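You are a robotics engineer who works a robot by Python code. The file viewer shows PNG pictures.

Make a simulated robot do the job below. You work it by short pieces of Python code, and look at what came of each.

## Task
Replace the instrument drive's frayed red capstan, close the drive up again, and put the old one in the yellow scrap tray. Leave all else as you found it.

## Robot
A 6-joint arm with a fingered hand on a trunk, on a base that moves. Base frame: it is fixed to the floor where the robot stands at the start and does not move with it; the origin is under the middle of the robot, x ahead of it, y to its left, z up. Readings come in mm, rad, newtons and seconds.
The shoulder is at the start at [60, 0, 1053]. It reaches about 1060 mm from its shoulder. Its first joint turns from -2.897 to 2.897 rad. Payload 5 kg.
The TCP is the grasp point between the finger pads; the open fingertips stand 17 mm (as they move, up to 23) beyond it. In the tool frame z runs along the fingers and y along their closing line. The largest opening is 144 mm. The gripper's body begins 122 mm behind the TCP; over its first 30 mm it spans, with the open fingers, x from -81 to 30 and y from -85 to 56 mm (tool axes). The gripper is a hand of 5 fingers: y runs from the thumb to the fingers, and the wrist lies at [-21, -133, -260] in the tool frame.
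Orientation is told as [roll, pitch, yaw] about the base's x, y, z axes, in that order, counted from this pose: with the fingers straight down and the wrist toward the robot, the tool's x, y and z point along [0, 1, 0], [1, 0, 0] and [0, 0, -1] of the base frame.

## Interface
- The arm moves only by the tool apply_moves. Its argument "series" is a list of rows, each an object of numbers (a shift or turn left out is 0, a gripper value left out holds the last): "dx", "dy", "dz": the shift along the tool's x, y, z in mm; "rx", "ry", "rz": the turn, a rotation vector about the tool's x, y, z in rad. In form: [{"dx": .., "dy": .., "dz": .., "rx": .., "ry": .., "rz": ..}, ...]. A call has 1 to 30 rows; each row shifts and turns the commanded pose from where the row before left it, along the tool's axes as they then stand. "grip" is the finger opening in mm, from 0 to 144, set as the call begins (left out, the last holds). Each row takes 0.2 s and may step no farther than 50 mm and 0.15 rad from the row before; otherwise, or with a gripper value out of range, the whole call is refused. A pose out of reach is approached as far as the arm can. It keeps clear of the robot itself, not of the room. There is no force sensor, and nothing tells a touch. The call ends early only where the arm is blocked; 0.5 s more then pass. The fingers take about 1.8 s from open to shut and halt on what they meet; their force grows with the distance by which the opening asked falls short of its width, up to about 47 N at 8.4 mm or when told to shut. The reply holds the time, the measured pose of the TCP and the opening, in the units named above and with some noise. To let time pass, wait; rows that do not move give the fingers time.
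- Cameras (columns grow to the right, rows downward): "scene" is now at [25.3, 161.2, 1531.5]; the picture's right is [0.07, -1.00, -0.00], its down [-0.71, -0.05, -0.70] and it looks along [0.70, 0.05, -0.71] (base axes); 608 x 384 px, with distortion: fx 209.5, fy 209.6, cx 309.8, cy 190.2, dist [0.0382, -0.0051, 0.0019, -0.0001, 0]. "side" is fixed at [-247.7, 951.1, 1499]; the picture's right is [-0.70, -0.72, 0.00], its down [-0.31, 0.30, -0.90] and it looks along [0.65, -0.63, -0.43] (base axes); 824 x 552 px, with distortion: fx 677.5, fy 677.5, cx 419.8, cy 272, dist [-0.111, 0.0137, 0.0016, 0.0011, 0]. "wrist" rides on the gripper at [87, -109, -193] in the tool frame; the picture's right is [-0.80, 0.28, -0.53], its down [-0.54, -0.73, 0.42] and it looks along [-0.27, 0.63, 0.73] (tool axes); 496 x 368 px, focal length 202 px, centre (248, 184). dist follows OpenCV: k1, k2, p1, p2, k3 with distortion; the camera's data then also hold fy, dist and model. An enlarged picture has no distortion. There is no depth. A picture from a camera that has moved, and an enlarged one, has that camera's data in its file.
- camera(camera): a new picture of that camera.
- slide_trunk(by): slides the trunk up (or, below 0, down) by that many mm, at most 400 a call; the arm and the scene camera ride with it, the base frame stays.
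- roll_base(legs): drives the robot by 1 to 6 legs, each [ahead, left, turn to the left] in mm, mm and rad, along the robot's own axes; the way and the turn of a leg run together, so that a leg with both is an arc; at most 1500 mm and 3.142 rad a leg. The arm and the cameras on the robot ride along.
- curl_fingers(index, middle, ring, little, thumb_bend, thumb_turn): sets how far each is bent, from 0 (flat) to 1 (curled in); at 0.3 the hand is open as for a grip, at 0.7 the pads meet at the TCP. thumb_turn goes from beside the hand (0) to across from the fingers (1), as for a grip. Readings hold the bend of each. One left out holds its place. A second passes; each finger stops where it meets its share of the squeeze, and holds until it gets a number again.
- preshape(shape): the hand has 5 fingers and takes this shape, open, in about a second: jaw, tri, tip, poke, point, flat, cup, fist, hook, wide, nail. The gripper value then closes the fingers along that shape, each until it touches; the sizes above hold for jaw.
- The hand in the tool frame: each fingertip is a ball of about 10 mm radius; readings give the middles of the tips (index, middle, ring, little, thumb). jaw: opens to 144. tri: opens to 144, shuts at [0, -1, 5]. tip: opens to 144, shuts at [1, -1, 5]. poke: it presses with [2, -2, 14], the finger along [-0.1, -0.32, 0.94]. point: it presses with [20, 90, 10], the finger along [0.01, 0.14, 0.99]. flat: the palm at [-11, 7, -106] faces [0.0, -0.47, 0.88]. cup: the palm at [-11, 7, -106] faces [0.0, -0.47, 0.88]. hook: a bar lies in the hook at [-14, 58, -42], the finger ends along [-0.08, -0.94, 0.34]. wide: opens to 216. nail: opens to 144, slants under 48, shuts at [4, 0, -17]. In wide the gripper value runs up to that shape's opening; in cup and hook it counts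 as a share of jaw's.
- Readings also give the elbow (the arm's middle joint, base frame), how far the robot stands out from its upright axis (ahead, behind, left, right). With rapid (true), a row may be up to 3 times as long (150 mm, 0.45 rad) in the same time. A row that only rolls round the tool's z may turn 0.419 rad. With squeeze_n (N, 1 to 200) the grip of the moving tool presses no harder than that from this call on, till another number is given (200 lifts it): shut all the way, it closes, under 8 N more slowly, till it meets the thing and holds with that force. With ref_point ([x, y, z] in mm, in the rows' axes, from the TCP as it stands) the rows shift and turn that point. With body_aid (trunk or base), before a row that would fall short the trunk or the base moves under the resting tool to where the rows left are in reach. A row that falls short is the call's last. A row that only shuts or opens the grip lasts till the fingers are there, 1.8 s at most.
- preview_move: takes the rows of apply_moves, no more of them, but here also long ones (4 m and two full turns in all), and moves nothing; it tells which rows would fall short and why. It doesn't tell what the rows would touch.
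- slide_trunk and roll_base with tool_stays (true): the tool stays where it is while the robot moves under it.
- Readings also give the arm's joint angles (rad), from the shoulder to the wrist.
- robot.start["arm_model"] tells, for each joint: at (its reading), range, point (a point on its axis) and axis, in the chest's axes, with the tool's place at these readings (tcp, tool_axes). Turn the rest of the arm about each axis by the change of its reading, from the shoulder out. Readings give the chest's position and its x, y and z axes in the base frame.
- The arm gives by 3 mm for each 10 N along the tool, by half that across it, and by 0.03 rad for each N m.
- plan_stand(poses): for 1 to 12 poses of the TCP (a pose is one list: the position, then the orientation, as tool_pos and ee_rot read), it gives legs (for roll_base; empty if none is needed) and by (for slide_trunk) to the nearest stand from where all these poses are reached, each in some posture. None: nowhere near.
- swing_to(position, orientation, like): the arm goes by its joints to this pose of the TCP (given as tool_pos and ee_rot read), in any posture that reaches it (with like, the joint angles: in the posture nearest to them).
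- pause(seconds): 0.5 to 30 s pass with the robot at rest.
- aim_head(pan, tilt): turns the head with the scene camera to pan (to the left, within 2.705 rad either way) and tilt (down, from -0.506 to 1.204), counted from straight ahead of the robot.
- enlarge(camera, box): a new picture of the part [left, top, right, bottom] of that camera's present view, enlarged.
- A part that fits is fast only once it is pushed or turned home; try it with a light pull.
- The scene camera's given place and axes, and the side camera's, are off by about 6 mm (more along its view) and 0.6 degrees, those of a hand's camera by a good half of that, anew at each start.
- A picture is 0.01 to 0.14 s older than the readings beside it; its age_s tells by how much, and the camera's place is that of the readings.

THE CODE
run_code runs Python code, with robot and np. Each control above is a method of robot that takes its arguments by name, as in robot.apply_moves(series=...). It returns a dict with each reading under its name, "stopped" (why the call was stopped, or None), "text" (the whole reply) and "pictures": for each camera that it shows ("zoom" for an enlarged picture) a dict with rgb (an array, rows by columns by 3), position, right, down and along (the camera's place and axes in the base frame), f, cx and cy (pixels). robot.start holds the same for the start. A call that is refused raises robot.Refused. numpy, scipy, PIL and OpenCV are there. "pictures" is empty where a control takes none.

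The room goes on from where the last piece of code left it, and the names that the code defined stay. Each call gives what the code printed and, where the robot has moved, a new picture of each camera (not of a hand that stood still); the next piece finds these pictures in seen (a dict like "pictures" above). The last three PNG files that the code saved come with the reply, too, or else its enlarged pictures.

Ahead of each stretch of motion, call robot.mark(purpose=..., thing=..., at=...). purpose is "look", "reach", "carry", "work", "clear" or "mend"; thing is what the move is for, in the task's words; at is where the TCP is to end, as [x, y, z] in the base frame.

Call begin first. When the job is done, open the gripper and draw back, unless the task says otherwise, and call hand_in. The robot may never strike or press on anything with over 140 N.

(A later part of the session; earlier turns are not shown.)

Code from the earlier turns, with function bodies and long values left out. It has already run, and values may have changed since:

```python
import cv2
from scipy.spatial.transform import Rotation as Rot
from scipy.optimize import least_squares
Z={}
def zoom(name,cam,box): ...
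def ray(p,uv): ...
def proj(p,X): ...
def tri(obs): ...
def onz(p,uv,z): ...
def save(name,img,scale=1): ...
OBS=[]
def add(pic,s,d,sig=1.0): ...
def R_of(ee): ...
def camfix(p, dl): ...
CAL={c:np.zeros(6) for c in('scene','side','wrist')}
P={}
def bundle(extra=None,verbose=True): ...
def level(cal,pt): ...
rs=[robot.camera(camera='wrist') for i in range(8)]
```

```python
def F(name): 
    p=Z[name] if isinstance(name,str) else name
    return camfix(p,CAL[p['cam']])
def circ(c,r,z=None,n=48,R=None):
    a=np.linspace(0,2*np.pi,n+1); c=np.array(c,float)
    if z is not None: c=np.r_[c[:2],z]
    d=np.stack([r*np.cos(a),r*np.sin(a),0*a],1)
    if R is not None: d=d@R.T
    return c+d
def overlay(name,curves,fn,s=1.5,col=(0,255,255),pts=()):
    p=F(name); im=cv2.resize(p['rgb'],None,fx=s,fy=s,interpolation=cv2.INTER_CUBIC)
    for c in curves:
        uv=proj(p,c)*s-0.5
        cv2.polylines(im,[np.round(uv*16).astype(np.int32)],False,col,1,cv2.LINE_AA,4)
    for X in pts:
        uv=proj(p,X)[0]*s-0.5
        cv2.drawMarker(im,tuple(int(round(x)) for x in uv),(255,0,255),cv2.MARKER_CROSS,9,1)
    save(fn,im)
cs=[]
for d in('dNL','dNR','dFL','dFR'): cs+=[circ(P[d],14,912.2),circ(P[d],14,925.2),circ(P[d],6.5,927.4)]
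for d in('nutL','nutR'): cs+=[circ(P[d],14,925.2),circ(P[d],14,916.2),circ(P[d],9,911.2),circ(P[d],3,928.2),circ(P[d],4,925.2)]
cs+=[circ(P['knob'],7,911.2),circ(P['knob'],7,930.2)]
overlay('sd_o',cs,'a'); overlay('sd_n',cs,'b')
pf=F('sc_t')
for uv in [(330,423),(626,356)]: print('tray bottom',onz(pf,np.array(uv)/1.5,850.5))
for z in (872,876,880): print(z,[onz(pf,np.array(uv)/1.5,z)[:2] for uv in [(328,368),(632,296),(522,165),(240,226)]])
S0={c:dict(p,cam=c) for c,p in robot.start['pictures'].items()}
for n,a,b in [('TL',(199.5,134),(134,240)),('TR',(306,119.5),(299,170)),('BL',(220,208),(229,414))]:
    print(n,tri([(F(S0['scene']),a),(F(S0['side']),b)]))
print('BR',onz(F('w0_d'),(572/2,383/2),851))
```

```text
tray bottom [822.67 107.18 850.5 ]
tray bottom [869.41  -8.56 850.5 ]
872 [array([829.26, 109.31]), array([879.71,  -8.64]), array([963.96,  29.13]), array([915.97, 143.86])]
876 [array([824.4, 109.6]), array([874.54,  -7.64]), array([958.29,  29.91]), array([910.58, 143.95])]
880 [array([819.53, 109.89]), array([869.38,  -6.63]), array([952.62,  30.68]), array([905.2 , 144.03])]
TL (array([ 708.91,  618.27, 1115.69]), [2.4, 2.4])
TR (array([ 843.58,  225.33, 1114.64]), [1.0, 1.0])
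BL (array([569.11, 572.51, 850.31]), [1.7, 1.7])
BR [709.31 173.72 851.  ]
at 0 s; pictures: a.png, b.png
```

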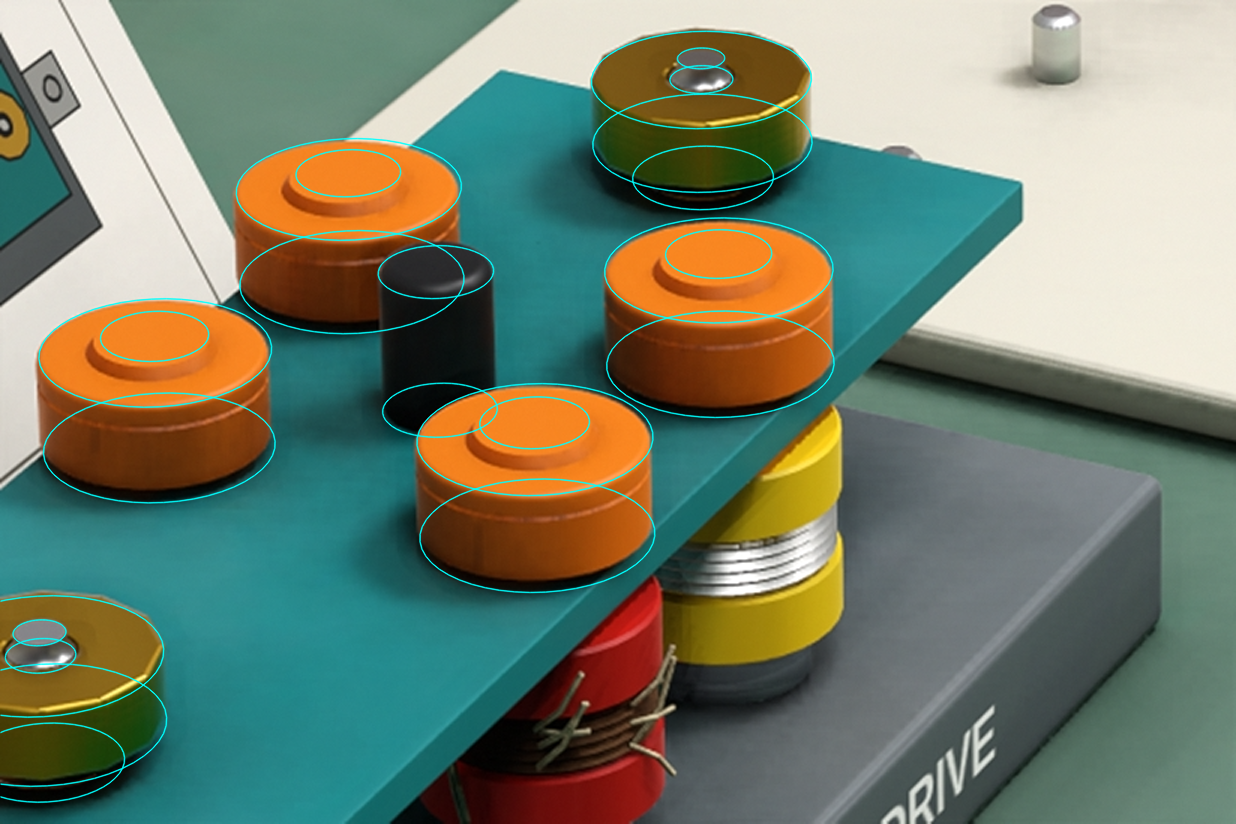

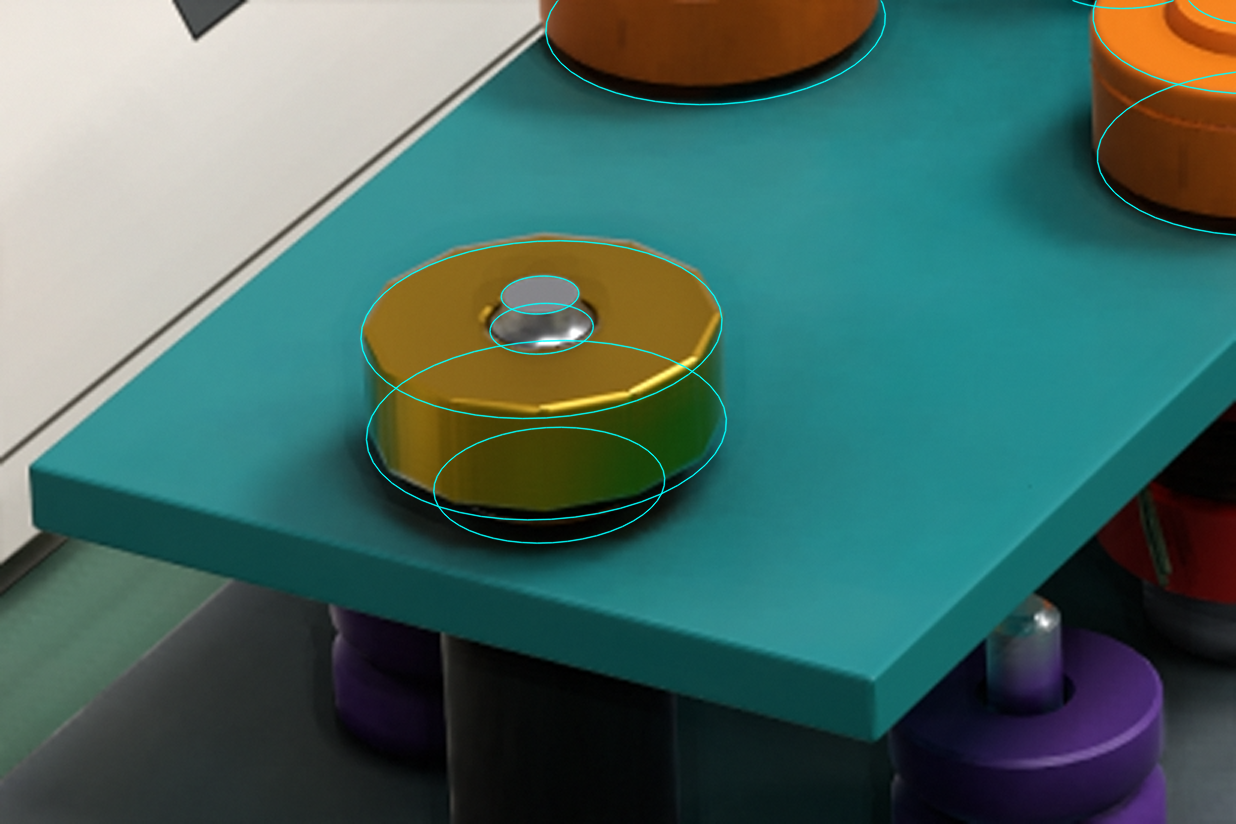

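```python
from scipy.spatial.transform import Slerp
YAW0=np.arctan2(57.42,154.0); U=np.array([np.sin(YAW0),-np.cos(YAW0),0]); V=np.array([np.cos(YAW0),np.sin(YAW0),0]); EZ=np.array([0,0,1.])
def Ry(deg): return R_of([0,0,np.radians(deg)])
CMD={'p':np.array(robot.start['tool_pos'],float),'R':R_of([0,0,0])}
LAST={'r':robot.start}
def rows_to(poses,p=None,R=None):
    p=CMD['p'] if p is None else p; R=CMD['R'] if R is None else R; rows=[]
    for q,Q in poses:
        d=R.T@(q-p); w=Rot.from_matrix(R.T@Q).as_rotvec()
        rows.append(dict(zip(('dx','dy','dz','rx','ry','rz'),[round(float(x),5) for x in (*d,*w)]))); p,R=q,Q
    return rows
for name,pt,yw in [('dFR',P['dFR'],50),('dFL',P['dFL'],-10),('dNR',P['dNR'],-10),('dNL',P['dNL'],50),('nutL',P['nutL'],20),('nutL',P['nutL'],100),('nutL',P['nutL'],-60),('nutR',P['nutR'],100),('nutR',P['nutR'],-60),('p1',P['p1'],20),('p5',P['p5'],20),('tray',np.array([886,68,880.]),20)]:
    r=robot.preview_move(series=rows_to([(pt+EZ*70,Ry(yw)),(pt+EZ*5,Ry(yw))]))
    print(name,yw,r['text'][:300])
```

```text
dFR 50 every row is in reach
fingertips at the last pose, as now bent (base frame): [[668.0, 298.0, 928.0], [688.0, 283.0, 927.0], [706.0, 269.0, 933.0], [721.0, 252.0, 959.0], [569.0, 166.0, 930.0]]
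dFL -10 every row is in reach
fingertips at the last pose, as now bent (base frame): [[687.0, 270.0, 928.0], [684.0, 245.0, 927.0], [681.0, 222.0, 933.0], [674.0, 201.0, 959.0], [524.0, 290.0, 930.0]]
dNR -10 every row is in reach
fingertips at the last pose, as now bent (base frame): [[656.0, 207.0, 928.0], [652.0, 182.0, 927.0], [649.0, 159.0, 933.0], [642.0, 138.0, 959.0], [493.0, 226.0, 930.0]]
dNL 50 every row is in reach
fingertips at the last pose, as now bent (base frame): [[602.0, 325.0, 928.0], [622.0, 309.0, 927.0], [640.0, 295.0, 933.0], [655.0, 279.0, 959.0], [504.0, 193.0, 930.0]]
nutL 20 every row is in reach
fingertips at the last pose, as now bent (base frame): [[630.0, 368.0, 929.0], [640.0, 345.0, 928.0], [649.0, 324.0, 934.0], [653.0, 302.0, 960.0], [479.0, 303.0, 931.0]]
nutL 100 every row is in reach
fingertips at the last pose, as now bent (base frame): [[534.0, 410.0, 929.0], [559.0, 415.0, 928.0], [581.0, 420.0, 934.0], [604.0, 421.0, 960.0], [572.0, 250.0, 931.0]]
nutL -60 every row is in reach
fingertips at the last pose, as now bent (base frame): [[606.0, 266.0, 929.0], [585.0, 253.0, 928.0], [565.0, 240.0, 934.0], [545.0, 232.0, 960.0], [516.0, 404.0, 931.0]]
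nutR 100 every row is in reach
fingertips at the last pose, as now bent (base frame): [[592.0, 256.0, 929.0], [616.0, 261.0, 928.0], [639.0, 266.0, 934.0], [661.0, 267.0, 960.0], [629.0, 96.0, 931.0]]
nutR -60 every row is in reach
fingertips at the last pose, as now bent (base frame): [[663.0, 112.0, 929.0], [642.0, 99.0, 928.0], [623.0, 86.0, 934.0], [602.0, 78.0, 960.0], [573.0, 250.0, 931.0]]
p1 20 every row is in reach
fingertips at the last pose, as now bent (base frame): [[742.0, 129.0, 866.0], [752.0, 106.0, 865.0], [760.0, 85.0, 871.0], [765.0, 63.0, 897.0], [591.0, 65.0, 868.0]]
p5 20 every row is in reach
fingertips at the last pose, as now bent (base frame): [[810.0, -59.0, 866.0], [819.0, -83.0, 865.0], [828.0, -104.0, 871.0], [833.0, -126.0, 897.0], [659.0, -124.0, 868.0]]
tray 20 every row is in reach
fingertips at the last pose, as now bent (base frame): [[960.0, 103.0, 881.0], [970.0, 80.0, 880.0], [978.0, 58.0, 886.0], [983.0, 37.0, 912.0], [809.0, 38.0, 883.0]]
at 0 s; pictures: scene, wrist, side
```

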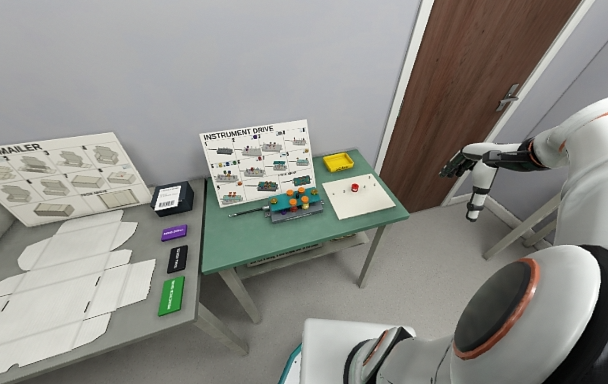

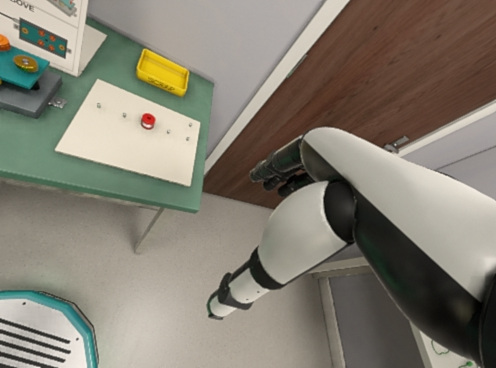

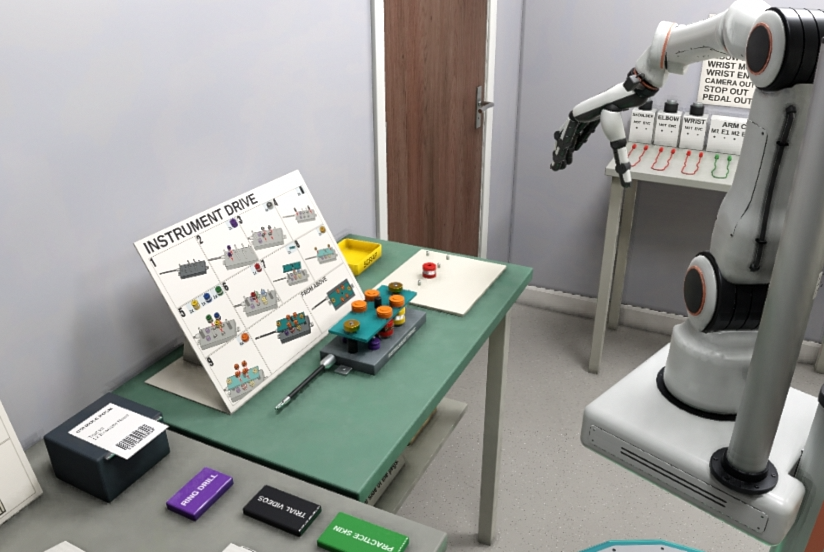

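```python
LOG=[]
def plan(wps,vmax=42,acc=14,blend=30,v0=None,v1=None):
    pts=[(CMD['p'],CMD['R'])]+[(np.array(p,float),(Ry(R) if np.isscalar(R) else R)) for p,R in wps]
    R0=pts[0][1]
    X=np.array([np.r_[p,Rot.from_matrix(R@R0.T).as_rotvec()*320] for p,R in pts])
    dense=[X[0]]
    for i in range(1,len(X)-1):
        a,b,c=X[i-1],X[i],X[i+1]; la=np.linalg.norm(b-a); lc=np.linalg.norm(c-b)
        bl=blend[i-1] if isinstance(blend,(list,tuple)) else blend
        ba,bc=bl if isinstance(bl,(list,tuple)) else (bl,bl)
        A=b+(a-b)/la*min(ba,la*(0.5 if i>1 else 1)); C=b+(c-b)/lc*min(bc,lc*(0.5 if i<len(X)-2 else 1))
        for t in np.linspace(0,1,21): dense.append((1-t)**2*A+2*t*(1-t)*b+t*t*C)
    dense.append(X[-1]); dense=np.array(dense)
    dd=np.diff(dense,axis=0); s=np.r_[0,np.cumsum(np.maximum(np.linalg.norm(dd[:,:3],axis=1),np.linalg.norm(dd[:,3:],axis=1))+1e-9)]
    L=s[-1]; v0=acc*0.6 if v0 is None else v0; v1=acc*0.5 if v1 is None else v1
    for n in range(1,200):
        i=np.arange(n); st=np.minimum(np.minimum(v0+acc*i,v1+acc*(n-1-i)),vmax)
        if st.sum()>=L: break
    ss=np.cumsum(st)*L/st.sum()
    out=[]
    for q in ss:
        x=np.array([np.interp(q,s,dense[:,k]) for k in range(6)])
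        out.append((x[:3],Rot.from_rotvec(x[3:]/320).as_matrix()@R0))
    out[-1]=pts[-1]
    return out
def status(r):
    p=np.array(r['tool_pos']); R=R_of(r['ee_rot'])
    print('t',r['t'],'pos',p,'ee',r['ee_rot'],'err',p-CMD['p'],'roterr(mrad)',Rot.from_matrix(R@CMD['R'].T).as_rotvec()*1000,'open',r['opening'],'stopped',r['stopped'])
def run(poses,quiet=False,**kw):
    for i in range(0,len(poses),30):
        ch=poses[i:i+30]
        r=robot.apply_moves(series=rows_to(ch),**kw)
        CMD['p'],CMD['R']=ch[-1][0].copy(),ch[-1][1].copy(); LAST['r']=r
        LOG.append((CMD['p'].copy(),CMD['R'].copy(),{k:v for k,v in r.items() if k!='pictures'}))
        if not quiet: status(r)
        if r['stopped']: print(r['text']); raise RuntimeError('stopped')
    return r
def go(wps,grip=None,squeeze=None,quiet=False,**kw):
    k={}
    if grip is not None: k['grip']=grip
    if squeeze is not None: k['squeeze_n']=squeeze
    return run(plan(wps,**kw),quiet=quiet,**k)
def tips(r=None):
    r=r or LAST['r']; return np.array(r['tool_pos'])+np.array(r['fingertips'])@R_of(r['ee_rot']).T
robot.mark(purpose='reach',thing='far right orange disc of the instrument drive',at=[float(x) for x in P['dFR']+EZ*5])
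r=robot.preshape(shape='tri'); print(r['text'])
r=go([((560,60,1040),32)],grip=44)
print(r['text'])
```

```text
t: 0.9
tool_pos: [463.2, -229.9, 1098.4]
ee_rot: [-0.001, 0.001, -0.002]
opening: 143.4
shape: tri
bend: [0.3, 0.3, 0.94, 0.92, 0.31, 0.97]
fingertips: [[12.9, 80.9, 4.3], [-13.4, 82.4, 6.2], [-36.5, -10.1, -75.8], [-52.1, -12.8, -78.3], [-0.4, -82.9, 2.9]]
joint angles: [0.75, -0.222, 0.0, 2.004, 0.243, 1.087, -1.274]
elbow: [32.7, 27.2, 1406.2]
trunk travel left (down, up): [-462.0, 128.0]
robot x, y, heading: [-0.9, -3.0, -0.001]
stands out: [572.0, 319.0, 319.0, 320.0]
chest position: [-0.5, 0.6, 1053.1]
chest axes: [[1.0, 0.0, -0.0003], [0.0, 1.0, 0.0001], [0.0003, -0.0001, 1.0]]
head pan, tilt: [0.065, 0.794]
t 4.2 pos [ 561.9   60.  1042.1] ee [-0.001, -0.002, 0.555] err [1.9 0.  2.1] roterr(mrad) [ 0.21 -2.23 -3.51] open 42.9 stopped None
t: 4.2
tool_pos: [561.9, 60.0, 1042.1]
ee_rot: [-0.001, -0.002, 0.555]
opening: 42.9
shape: tri
bend: [0.58, 0.58, 0.95, 0.96, 0.58, 1.0]
fingertips: [[11.7, 32.9, 5.7], [-12.9, 31.8, 4.5], [-35.7, -9.7, -78.8], [-51.7, -11.9, -88.1], [0.0, -33.4, 3.9]]
joint angles: [0.075, -0.108, 0.0, 2.039, 0.326, 0.864, -1.183]
elbow: [62.1, -1.5, 1409.3]
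joints allow a turn about the tool's z of: [0.349, -1.571]
trunk travel left (down, up): [-462.0, 128.0]
robot x, y, heading: [-0.9, -3.0, -0.001]
stands out: [646.0, 319.0, 319.0, 319.0]
chest position: [0.4, 0.4, 1052.1]
chest axes: [[1.0, 0.0, -0.0006], [0.0, 1.0, -0.0004], [0.0006, 0.0004, 1.0]]
head pan, tilt: [0.065, 0.794]
at 4 s; pictures: scene, wrist, side
```

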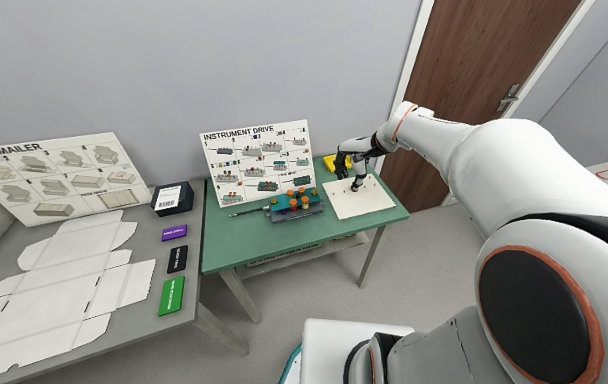

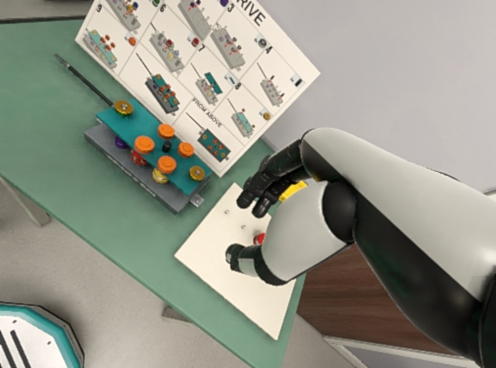

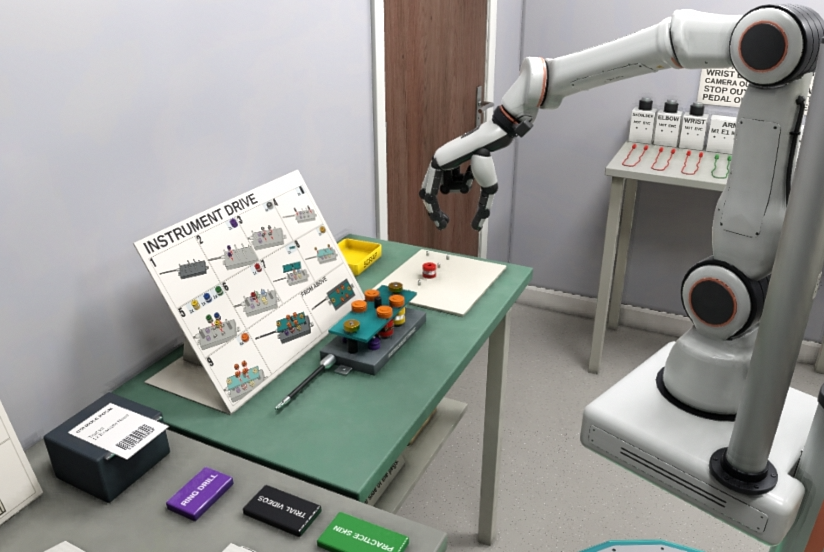

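```python
zoom('w1_d','wrist',[80,95,230,215]); zoom('w1_m','wrist',[165,170,325,345]); zoom('sd_h1','side',[410,150,510,240])
overlay('w1_d',[],'a',2,pts=[]); overlay('w1_m',[],'b',2); overlay('sd_h1',[circ(t,10,R=np.stack([Z['sd_h1'][k] for k in('right','down','along')],1)) for t in tips()],'c',1.3)
for k in('w1_d','w1_m'):
    print(k,{n:(proj(F(k),X)[0]*2).round(1).tolist() for n,X in P.items() if (0<proj(F(k),X)[0]).all() and (proj(F(k),X)[0]<[496,368]).all()})
```

```text
w1_d {'boltL': [196.2, 143.8], 'boltR': [760.3, 641.0], 'bsNL': [61.3, 222.9], 'bsNR': [638.3, 714.1], 'dFL': [567.0, 206.6], 'dFR': [691.1, 320.1], 'dNL': [432.5, 287.7], 'dNR': [572.3, 410.8], 'knob': [575.4, 297.1], 'matFL': [982.5, 535.6], 'nutL': [305.2, 62.2], 'nutR': [756.8, 470.6], 'p1': [940.7, 709.7], 'plFL': [364.1, 21.9], 'plFR': [845.5, 462.7], 'plNL': [131.1, 114.7], 'plNR': [700.7, 610.8]}
w1_m {'boltR': [298.7, 124.0], 'bsNR': [215.1, 174.2], 'cap': [579.1, 290.6], 'matFL': [451.1, 51.8], 'matFR': [748.6, 331.2], 'matNL': [197.9, 356.8], 'matNR': [628.8, 713.7], 'nutR': [296.3, 7.2], 'p1': [422.4, 171.2], 'p2': [492.7, 235.1], 'p4': [626.5, 357.0], 'p5': [690.4, 415.3], 'p6': [716.9, 337.7], 'plFR': [357.2, 1.8], 'plNR': [257.9, 103.4]}
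at 4 s; pictures: a.png, b.png, c.png
```

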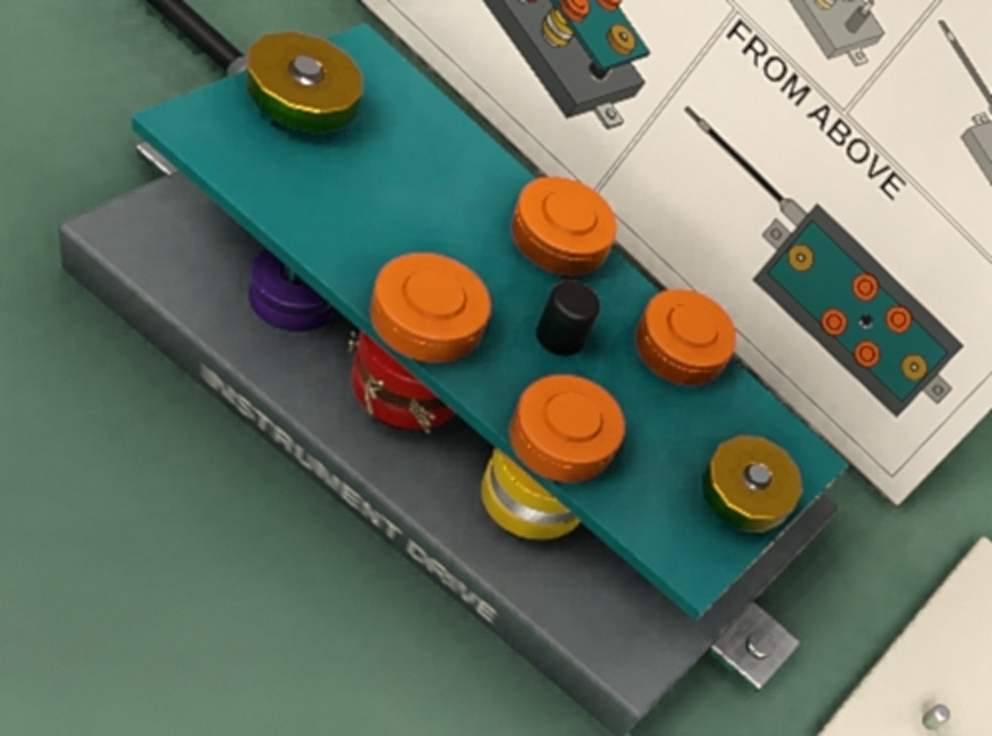

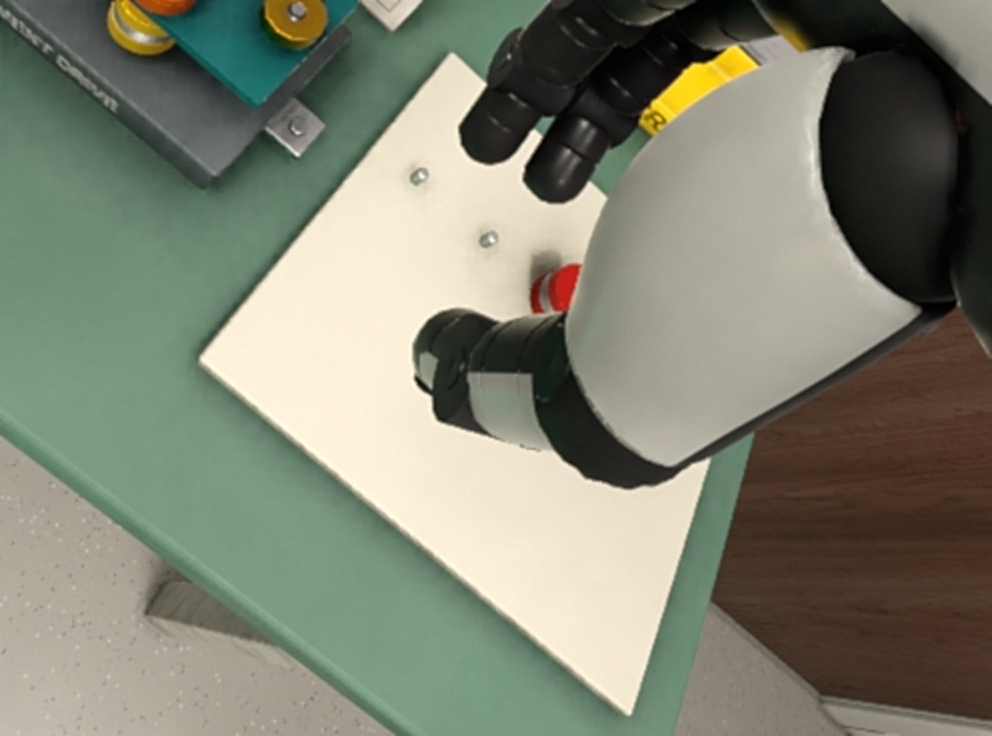

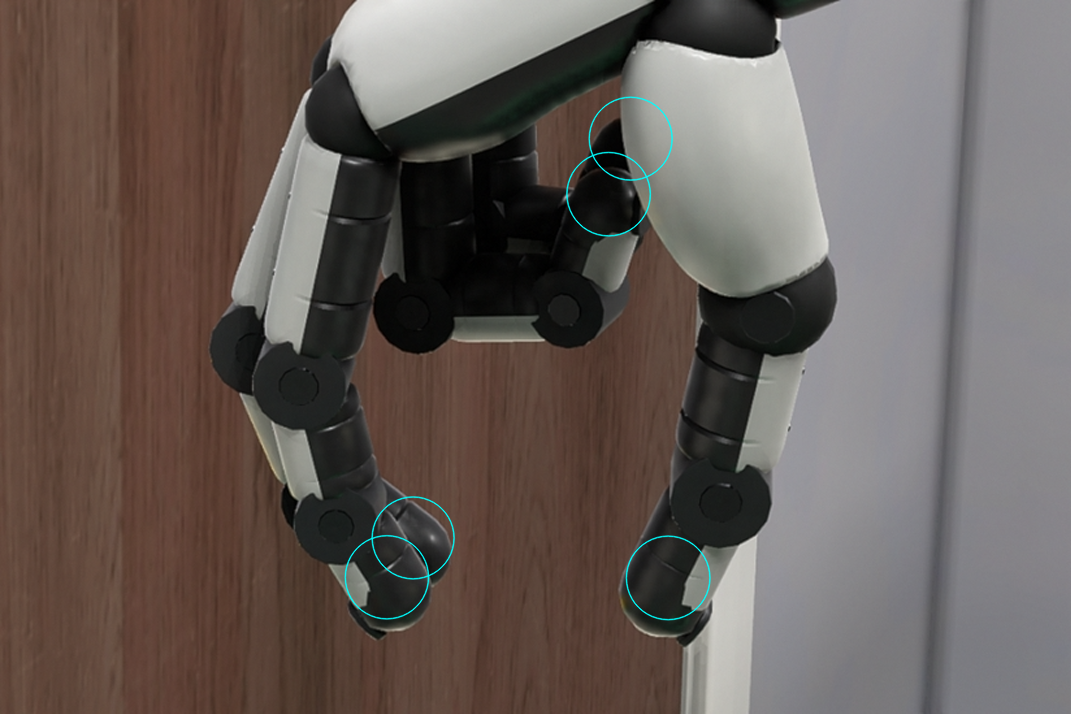

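```python
zoom('w1_f','wrist',[210,185,310,280]); zoom('sd_f1','side',[425,195,495,240]); zoom('sc_f1','scene',[325,150,385,200])
def balls(name,rad=(10,10,10,10,11),idx=(0,1,4),T=None):
    p=F(name); T=tips() if T is None else T; out=[]
    for i in idx:
        a=T[i]-p['position']; a/=np.linalg.norm(a); b=np.cross(a,p['down']); b/=np.linalg.norm(b)
        out.append(circ(T[i],rad[i],R=np.stack([b,np.cross(a,b),a],1)))
    return out
overlay('w1_f',balls('w1_f'),'a',2.5); overlay('sd_f1',balls('sd_f1'),'b',1.5); overlay('sc_f1',balls('sc_f1'),'c',2)
for k,s in(('w1_f',2.5),('sd_f1',1.5),('sc_f1',2)): print(k,(proj(F(k),tips()[[0,1,4]])*s).round(1).tolist())
```

```text
w1_f [[467.2, 140.4], [617.2, 240.2], [381.7, 654.5]]
sd_f1 [[287.9, 504.0], [346.4, 415.9], [917.0, 505.4]]
sc_f1 [[379.8, 411.1], [471.1, 376.2], [595.7, 567.0]]
at 4 s; pictures: a.png, b.png, c.png
```

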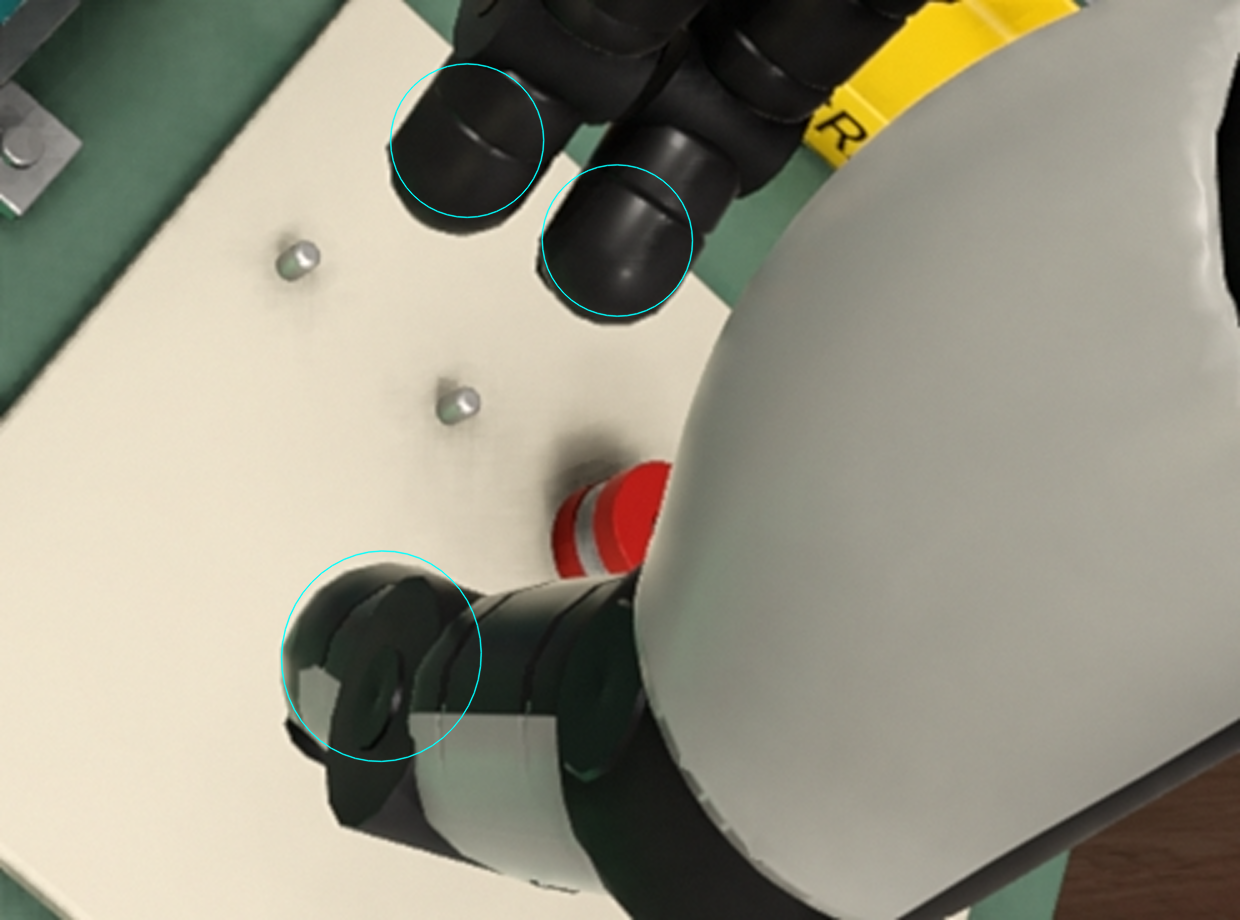

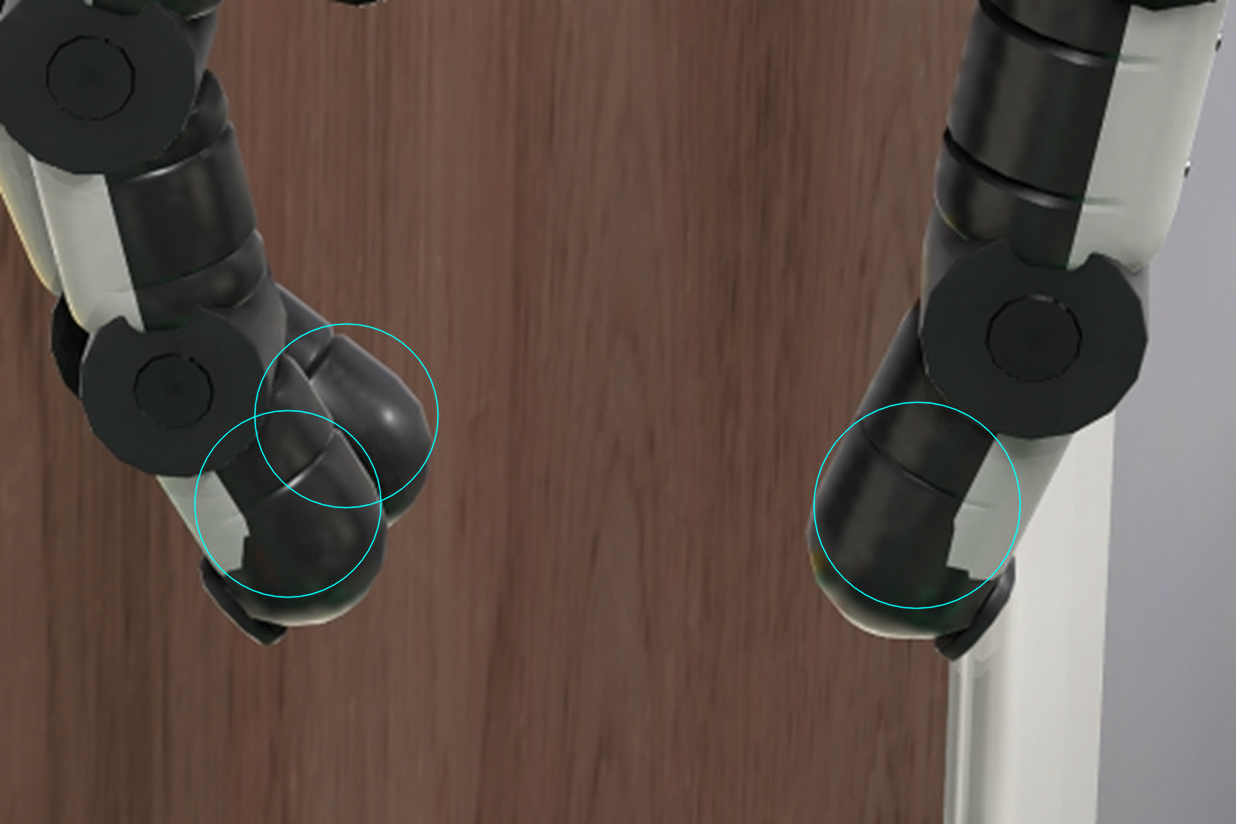

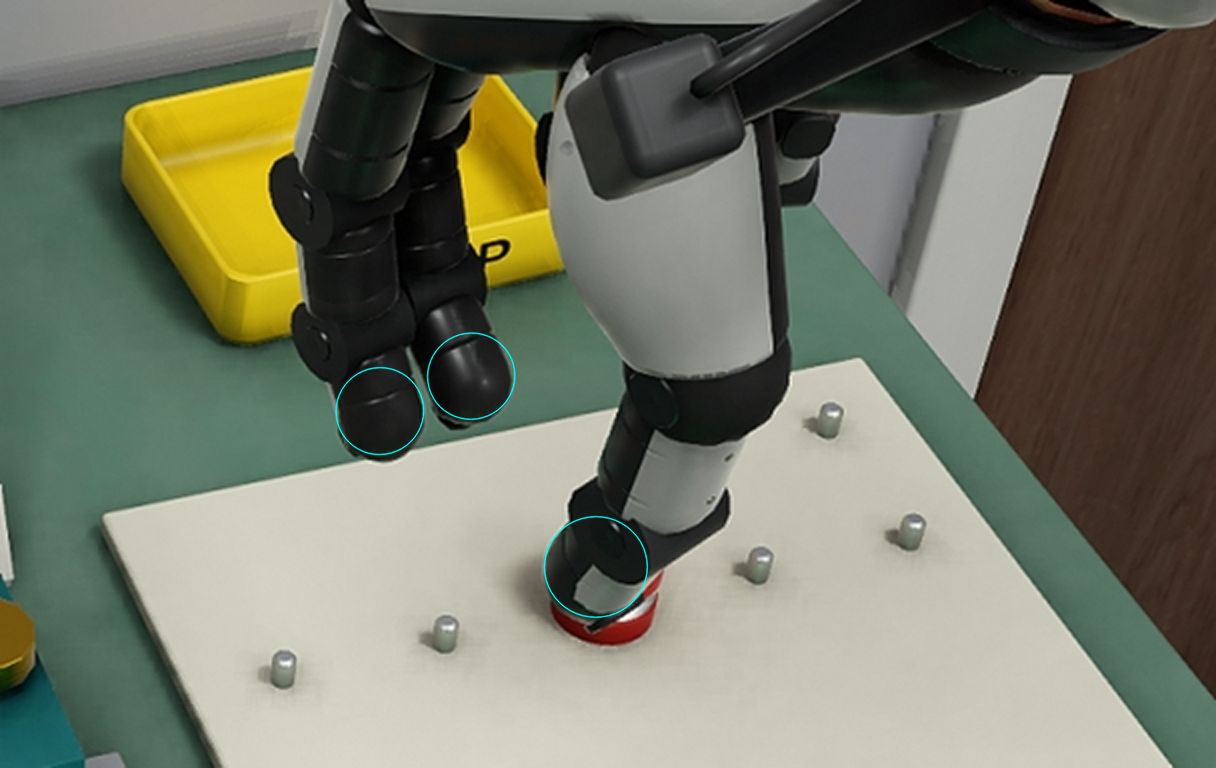

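```python
def axes(p): return np.stack([p['right'],p['down'],p['along']],1)
for r in (robot.start,LAST['r']):
    w=r['pictures']['wrist']; R=R_of(r['ee_rot'])
    print(R.T@(w['position']-r['tool_pos']), (R.T@axes(w)).T.round(4).tolist(), w['position'])
print(Z['w1_f']['position'],Z['w1_f']['along'].tolist(),LAST['r']['pictures']['wrist']['along'].tolist())
print(Z['sc_f1']['position'],Z['sc_f1']['along'].tolist(),Z['sc_d']['along'].tolist())
KNOWN={}
T=tips(); KNOWN.update(i1=T[0],m1=T[1],t1=T[4])
add('w1_f',2.5,dict(i1=(464,157),m1=(614,249),t1=(383,667)),2.5)
add('sd_f1',1.5,dict(i1=(293,533),m1=(341,445),t1=(911,537)),3)
add('sc_f1',2,dict(i1=(381,417),m1=(471,381),t1=(598,575)),1.5)
add('sc_f1',2,dict(p1=(284,656),p2=(446,621),p4=(761,553),p5=(913,519),p6=(832,408),matFL=(102,516),matFR=(861,358)),1)
add('w1_f',2.5,dict(p1=(306,253),p2=(467,400),boltR=(23,147)),1)
add('w1_d',2,dict(nutL=(306,66),nutR=(759,475),dNL=(435,293),dNR=(574,415),dFL=(570,212),dFR=(694,324),knob=(577,301),plNL=(132,120),plFL=(365,24),plFR=(848,467),plNR=(700,614),bsNL=(62,228),boltR=(758,645),p1=(941,714),matFL=(984,537)),1)
add('w1_m',2,dict(matNL=(199,358),matNR=(630,716),matFL=(451,53)),1)
SG={'scene':[4,4,7,.007,.007,.007],'side':[4,4,7,.007,.007,.007],'wrist':[2.2,2.2,4,.004,.004,.004]}
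DEL={}
def key(p): return (p['cam'],)+tuple(np.round(p['position'],1))+tuple(np.round(p['along'],4))
def F(name):
    p=Z[name] if isinstance(name,str) else name
    return camfix(p,CAL[p['cam']]+DEL.get(key(p),0))
def bundle(extra=None,verbose=True,show=None):
    from collections import Counter
    cnt=Counter(o[1] for o in OBS)
    names=sorted(n for n in cnt if cnt[n]>1 or n in KNOWN)
    ob=[o for o in OBS if o[1] in names]
    keys=sorted({key(Z[o[0]]) for o in ob if Z[o[0]]['cam']!='side'})
    cams=['scene','side','wrist']
    x0=list(np.concatenate([CAL[c] for c in cams]))
    for n in names: x0+=list(P[n] if n in P else KNOWN[n] if n in KNOWN else tri([(F(o[0]),o[2:4]) for o in ob if o[1]==n])[0])
    k0=len(x0); x0=np.r_[x0,np.zeros(6*len(keys))]
    pics=sorted({o[0] for o in ob}); by={k:[o for o in ob if o[0]==k] for k in pics}
    uv={k:np.array([o[2:4] for o in by[k]]) for k in pics}; sg={k:np.array([o[4] for o in by[k]])[:,None] for k in pics}; pk={k:key(Z[k]) for k in pics}
    def unpack(x): return {c:x[6*i:6*i+6] for i,c in enumerate(cams)},{n:x[18+3*i:21+3*i] for i,n in enumerate(names)},{k:x[k0+6*i:k0+6*i+6] for i,k in enumerate(keys)}
    def res(x):
        cal,pt,dl=unpack(x); out=[]
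        for k in pics:
            pf=camfix(Z[k],cal[Z[k]['cam']]+dl.get(pk[k],0))
            out.append(((proj(pf,[pt[o[1]] for o in by[k]])-uv[k])/sg[k]).ravel())
        for c in cams: out.append(cal[c]/SG[c])
        for k in keys: out.append(dl[k]/np.array([.3,.3,.3,.001,.001,.001]))
        for n in KNOWN:
            if n in pt: out.append((pt[n]-KNOWN[n])/0.4)
        if extra: out.append(np.array(extra(cal,pt)))
        return np.concatenate(out)
    s=least_squares(res,x0,x_scale='jac',loss='soft_l1',f_scale=2)
    cal,pt,dl=unpack(s.x); CAL.update(cal); P.update(pt); DEL.update(dl)
    if verbose:
        print('rms',np.sqrt(np.mean(s.fun**2)))
        for c in cams: print(c,cal[c][:3],np.degrees(cal[c][3:]))
        for k in keys: print(k[:4],dl[k][:3],dl[k][3:]*1000)
        for n in (show or names): print(n,pt[n],(pt[n]-KNOWN[n]) if n in KNOWN else '')
        for o in ob:
            e=(proj(F(o[0]),pt[o[1]])[0]-o[2:4])/o[4]
            if np.abs(e).max()>2: print('outlier',o[:2],e)
    return s
s=bundle(level)
```

```text
[  85.01 -107.89 -194.38] [[-0.7965, 0.2842, -0.5335], [-0.5422, -0.7261, 0.4228], [-0.2673, 0.6261, 0.7326]] [ 355.6 -144.7 1292.6]
Traceback (most recent call last):
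  File "code15", line 4, in <module>
    w=r['pictures']['wrist']; R=R_of(r['ee_rot'])
      ~~~~~~~~~~~~~^^^^^^^^^
KeyError: 'wrist'
at 4 s; pictures: none, as the robot has not moved
```

```python
for r,w in ((robot.start,Z['w0_d']),(LAST['r'],Z['w1_f']),(LAST['r'],seen['wrist'])):
    R=R_of(r['ee_rot'])
    print(R.T@(w['position']-r['tool_pos']), (R.T@axes(w)).T.round(4).tolist(), w['position'])
print(Z['sc_f1']['position'],Z['sc_f1']['along'].tolist(),Z['sc_d']['along'].tolist())
KNOWN={}
T=tips(); KNOWN.update(i1=T[0],m1=T[1],t1=T[4])
add('w1_f',2.5,dict(i1=(464,157),m1=(614,249),t1=(383,667)),2.5)
add('sd_f1',1.5,dict(i1=(293,533),m1=(341,445),t1=(911,537)),3)
add('sc_f1',2,dict(i1=(381,417),m1=(471,381),t1=(598,575)),1.5)
add('sc_f1',2,dict(p1=(284,656),p2=(446,621),p4=(761,553),p5=(913,519),p6=(832,408),matFL=(102,516),matFR=(861,358)),1)
add('w1_f',2.5,dict(p1=(306,253),p2=(467,400),boltR=(23,147)),1)
add('w1_d',2,dict(nutL=(306,66),nutR=(759,475),dNL=(435,293),dNR=(574,415),dFL=(570,212),dFR=(694,324),knob=(577,301),plNL=(132,120),plFL=(365,24),plFR=(848,467),plNR=(700,614),bsNL=(62,228),boltR=(758,645),p1=(941,714),matFL=(984,537)),1)
add('w1_m',2,dict(matNL=(199,358),matNR=(630,716),matFL=(451,53)),1)
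SG={'scene':[4,4,7,.007,.007,.007],'side':[4,4,7,.007,.007,.007],'wrist':[2.2,2.2,4,.004,.004,.004]}
DEL={}
def key(p): return (p['cam'],)+tuple(np.round(p['position'],1))+tuple(np.round(p['along'],4))
def F(name):
    p=Z[name] if isinstance(name,str) else name
    return camfix(p,CAL[p['cam']]+DEL.get(key(p),0))
def bundle(extra=None,verbose=True,show=None):
    from collections import Counter
    cnt=Counter(o[1] for o in OBS)
    names=sorted(n for n in cnt if cnt[n]>1 or n in KNOWN)
    ob=[o for o in OBS if o[1] in names]
    keys=sorted({key(Z[o[0]]) for o in ob if Z[o[0]]['cam']!='side'})
    cams=['scene','side','wrist']
    x0=list(np.concatenate([CAL[c] for c in cams]))
    for n in names: x0+=list(P[n] if n in P else KNOWN[n] if n in KNOWN else tri([(F(o[0]),o[2:4]) for o in ob if o[1]==n])[0])
    k0=len(x0); x0=np.r_[x0,np.zeros(6*len(keys))]
    pics=sorted({o[0] for o in ob}); by={k:[o for o in ob if o[0]==k] for k in pics}
    uv={k:np.array([o[2:4] for o in by[k]]) for k in pics}; sg={k:np.array([o[4] for o in by[k]])[:,None] for k in pics}; pk={k:key(Z[k]) for k in pics}
    def unpack(x): return {c:x[6*i:6*i+6] for i,c in enumerate(cams)},{n:x[18+3*i:21+3*i] for i,n in enumerate(names)},{k:x[k0+6*i:k0+6*i+6] for i,k in enumerate(keys)}
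    def res(x):
        cal,pt,dl=unpack(x); out=[]
        for k in pics:
            pf=camfix(Z[k],cal[Z[k]['cam']]+dl.get(pk[k],0))
            out.append(((proj(pf,[pt[o[1]] for o in by[k]])-uv[k])/sg[k]).ravel())
        for c in cams: out.append(cal[c]/SG[c])
        for k in keys: out.append(dl[k]/np.array([.3,.3,.3,.001,.001,.001]))
        for n in KNOWN:
            if n in pt: out.append((pt[n]-KNOWN[n])/0.4)
        if extra: out.append(np.array(extra(cal,pt)))
        return np.concatenate(out)
    s=least_squares(res,x0,x_scale='jac',loss='soft_l1',f_scale=2)
    cal,pt,dl=unpack(s.x); CAL.update(cal); P.update(pt); DEL.update(dl)
    if verbose:
        print('rms',np.sqrt(np.mean(s.fun**2)))
        for c in cams: print(c,cal[c][:3],np.degrees(cal[c][3:]))
        for k in keys: print(np.array(k[1:4]),k[0],dl[k][:3],dl[k][3:]*1000)
        for n in (show or names): print(n,pt[n],(pt[n]-KNOWN[n]) if n in KNOWN else '')
        for o in ob:
            e=(proj(F(o[0]),pt[o[1]])[0]-o[2:4])/o[4]
            if np.abs(e).max()>2: print('outlier',o[:2],e)
    return s
s=bundle(level)
```

```text
[  85.01 -107.89 -194.38] [[-0.7965, 0.2842, -0.5335], [-0.5422, -0.7261, 0.4228], [-0.2673, 0.6261, 0.7326]] [ 355.6 -144.7 1292.6]
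[  85.92 -111.19 -191.61] [[-0.7957, 0.2856, -0.5341], [-0.5439, -0.7251, 0.4224], [-0.2667, 0.6267, 0.7322]] [ 421.7   74.4 1233.4]
[  85.92 -111.19 -191.61] [[-0.7957, 0.2856, -0.5341], [-0.5439, -0.7251, 0.4224], [-0.2667, 0.6267, 0.7322]] [ 421.7   74.4 1233.4]
[  25.8  162.  1531.4] [0.6995, 0.0456, -0.7132] [0.6997, 0.0459, -0.713]
rms 0.40256025862656797
scene [ 3.63 -1.7  -3.14] [-0.04 -0.01  0.25]
side [ 1.9  -0.04  1.94] [ 0.11  0.02 -0.03]
wrist [-0.51 -2.49 -3.58] [-0.    0.09 -0.07]
[  25.3  161.2 1531.5] scene [ 0.03 -0.04 -0.03] [0.14 0.07 0.05]
[  25.8  162.  1531.4] scene [-0.01  0.03  0.02] [-0.15 -0.07  0.03]
[ 355.6 -144.7 1292.6] wrist [-0.05  0.06 -0.01] [-0.45 -0.2  -0.3 ]
[ 421.7   74.4 1233.4] wrist [ 0.04 -0.1  -0.01] [0.45 0.29 0.22]
boltL [543.36 365.04 860.  ] 
boltR [624.81 145.99 860.03] 
bsNL [497.52 333.7  872.71] 
bsNR [570.61 138.86 872.83] 
cap [700.9    0.5  885.66] 
dFL [603.77 276.   931.05] 
dFR [620.71 231.11 931.05] 
dNL [555.39 257.75 931.17] 
dNR [572.38 212.91 931.19] 
i1 [ 583.49   87.09 1036.48] [-0.22 -0.19  0.03]
knob [588.59 244.35 935.14] 
m1 [ 595.86   65.94 1037.71] [0.13 0.15 0.04]
matFL [733.63 147.64 858.92] 
matFR [820.44 -91.81 858.95] 
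matNL [532.09  74.97 858.98] 
matNR [ 619.07 -164.66  858.95] 
nutL [555.29 332.6  932.1 ] 
nutR [612.74 179.15 932.02] 
p1 [666.74  94.91 869.63] 
p2 [683.78  47.88 869.64] 
p4 [717.72 -46.13 869.64] 
p5 [734.66 -93.03 869.67] 
p6 [783.47 -75.5  869.6 ] 
plFL [585.13 360.3  915.22] 
plFR [653.72 177.49 915.26] 
plNL [514.62 333.59 915.06] 
plNR [583.52 150.93 915.19] 
t1 [ 533.63   42.36 1038.01] [ 0.1  -0.04 -0.13]
at 4 s; pictures: none, as the robot has not moved
```

```python
r=robot.pause(seconds=0.5); status(r); print(r['text'])
w=robot.camera(camera='wrist')['pictures']['wrist']; R=R_of(r['ee_rot'])
print(R.T@(w['position']-r['tool_pos']), (R.T@axes(w)).T.round(4).tolist(), w['position'])
AM=robot.start['arm_model']
def fk(r):
    q=np.array(r['joint angles'])-np.array(AM['at']); p=np.array(AM['tcp'],float); R=np.array(AM['tool_axes'],float).T
    for i in range(6,-1,-1):
        a=np.array(AM['axis'][i],float)
        if not a.any(): continue
        M=Rot.from_rotvec(a/np.linalg.norm(a)*q[i]).as_matrix(); c=np.array(AM['point'][i]); p=c+M@(p-c); R=M@R
    C=np.array(r['chest axes']).T
    return np.array(r['chest position'])+C@p, C@R
for x in (robot.start,LAST['r'],r): print(fk(x)[0],x['tool_pos'])
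```

```text
t 4.8 pos [ 561.9   59.8 1042.1] ee [-0.001, -0.002, 0.555] err [ 1.9 -0.2  2.1] roterr(mrad) [ 0.21 -2.23 -3.51] open 42.9 stopped None
t: 4.8
tool_pos: [561.9, 59.8, 1042.1]
ee_rot: [-0.001, -0.002, 0.555]
opening: 42.9
shape: tri
bend: [0.58, 0.58, 0.95, 0.96, 0.58, 1.0]
fingertips: [[11.7, 32.9, 5.7], [-12.9, 31.8, 4.5], [-35.7, -9.7, -78.8], [-51.7, -11.9, -88.1], [0.0, -33.4, 3.9]]
joint angles: [0.075, -0.108, 0.0, 2.037, 0.326, 0.864, -1.183]
elbow: [62.1, -1.5, 1409.3]
trunk travel left (down, up): [-462.0, 128.0]
robot x, y, heading: [-0.9, -3.0, -0.001]
stands out: [646.0, 319.0, 319.0, 319.0]
chest position: [0.5, 0.4, 1052.1]
chest axes: [[1.0, 0.0, -0.0006], [0.0, 1.0, -0.0004], [0.0006, 0.0004, 1.0]]
head pan, tilt: [0.065, 0.794]
[  86.09 -111.08 -191.61] [[-0.7957, 0.2857, -0.5341], [-0.5439, -0.7252, 0.4222], [-0.2667, 0.6266, 0.7323]] [ 421.7   74.4 1233.4]
[ 463.61 -230.21 1099.16] [463.3, -229.9, 1098.2]
[ 559.89   58.94 1039.89] [561.9, 60.0, 1042.1]
[ 560.73   58.89 1040.87] [561.9, 59.8, 1042.1]
at 5 s; pictures: scene, wrist, side
```

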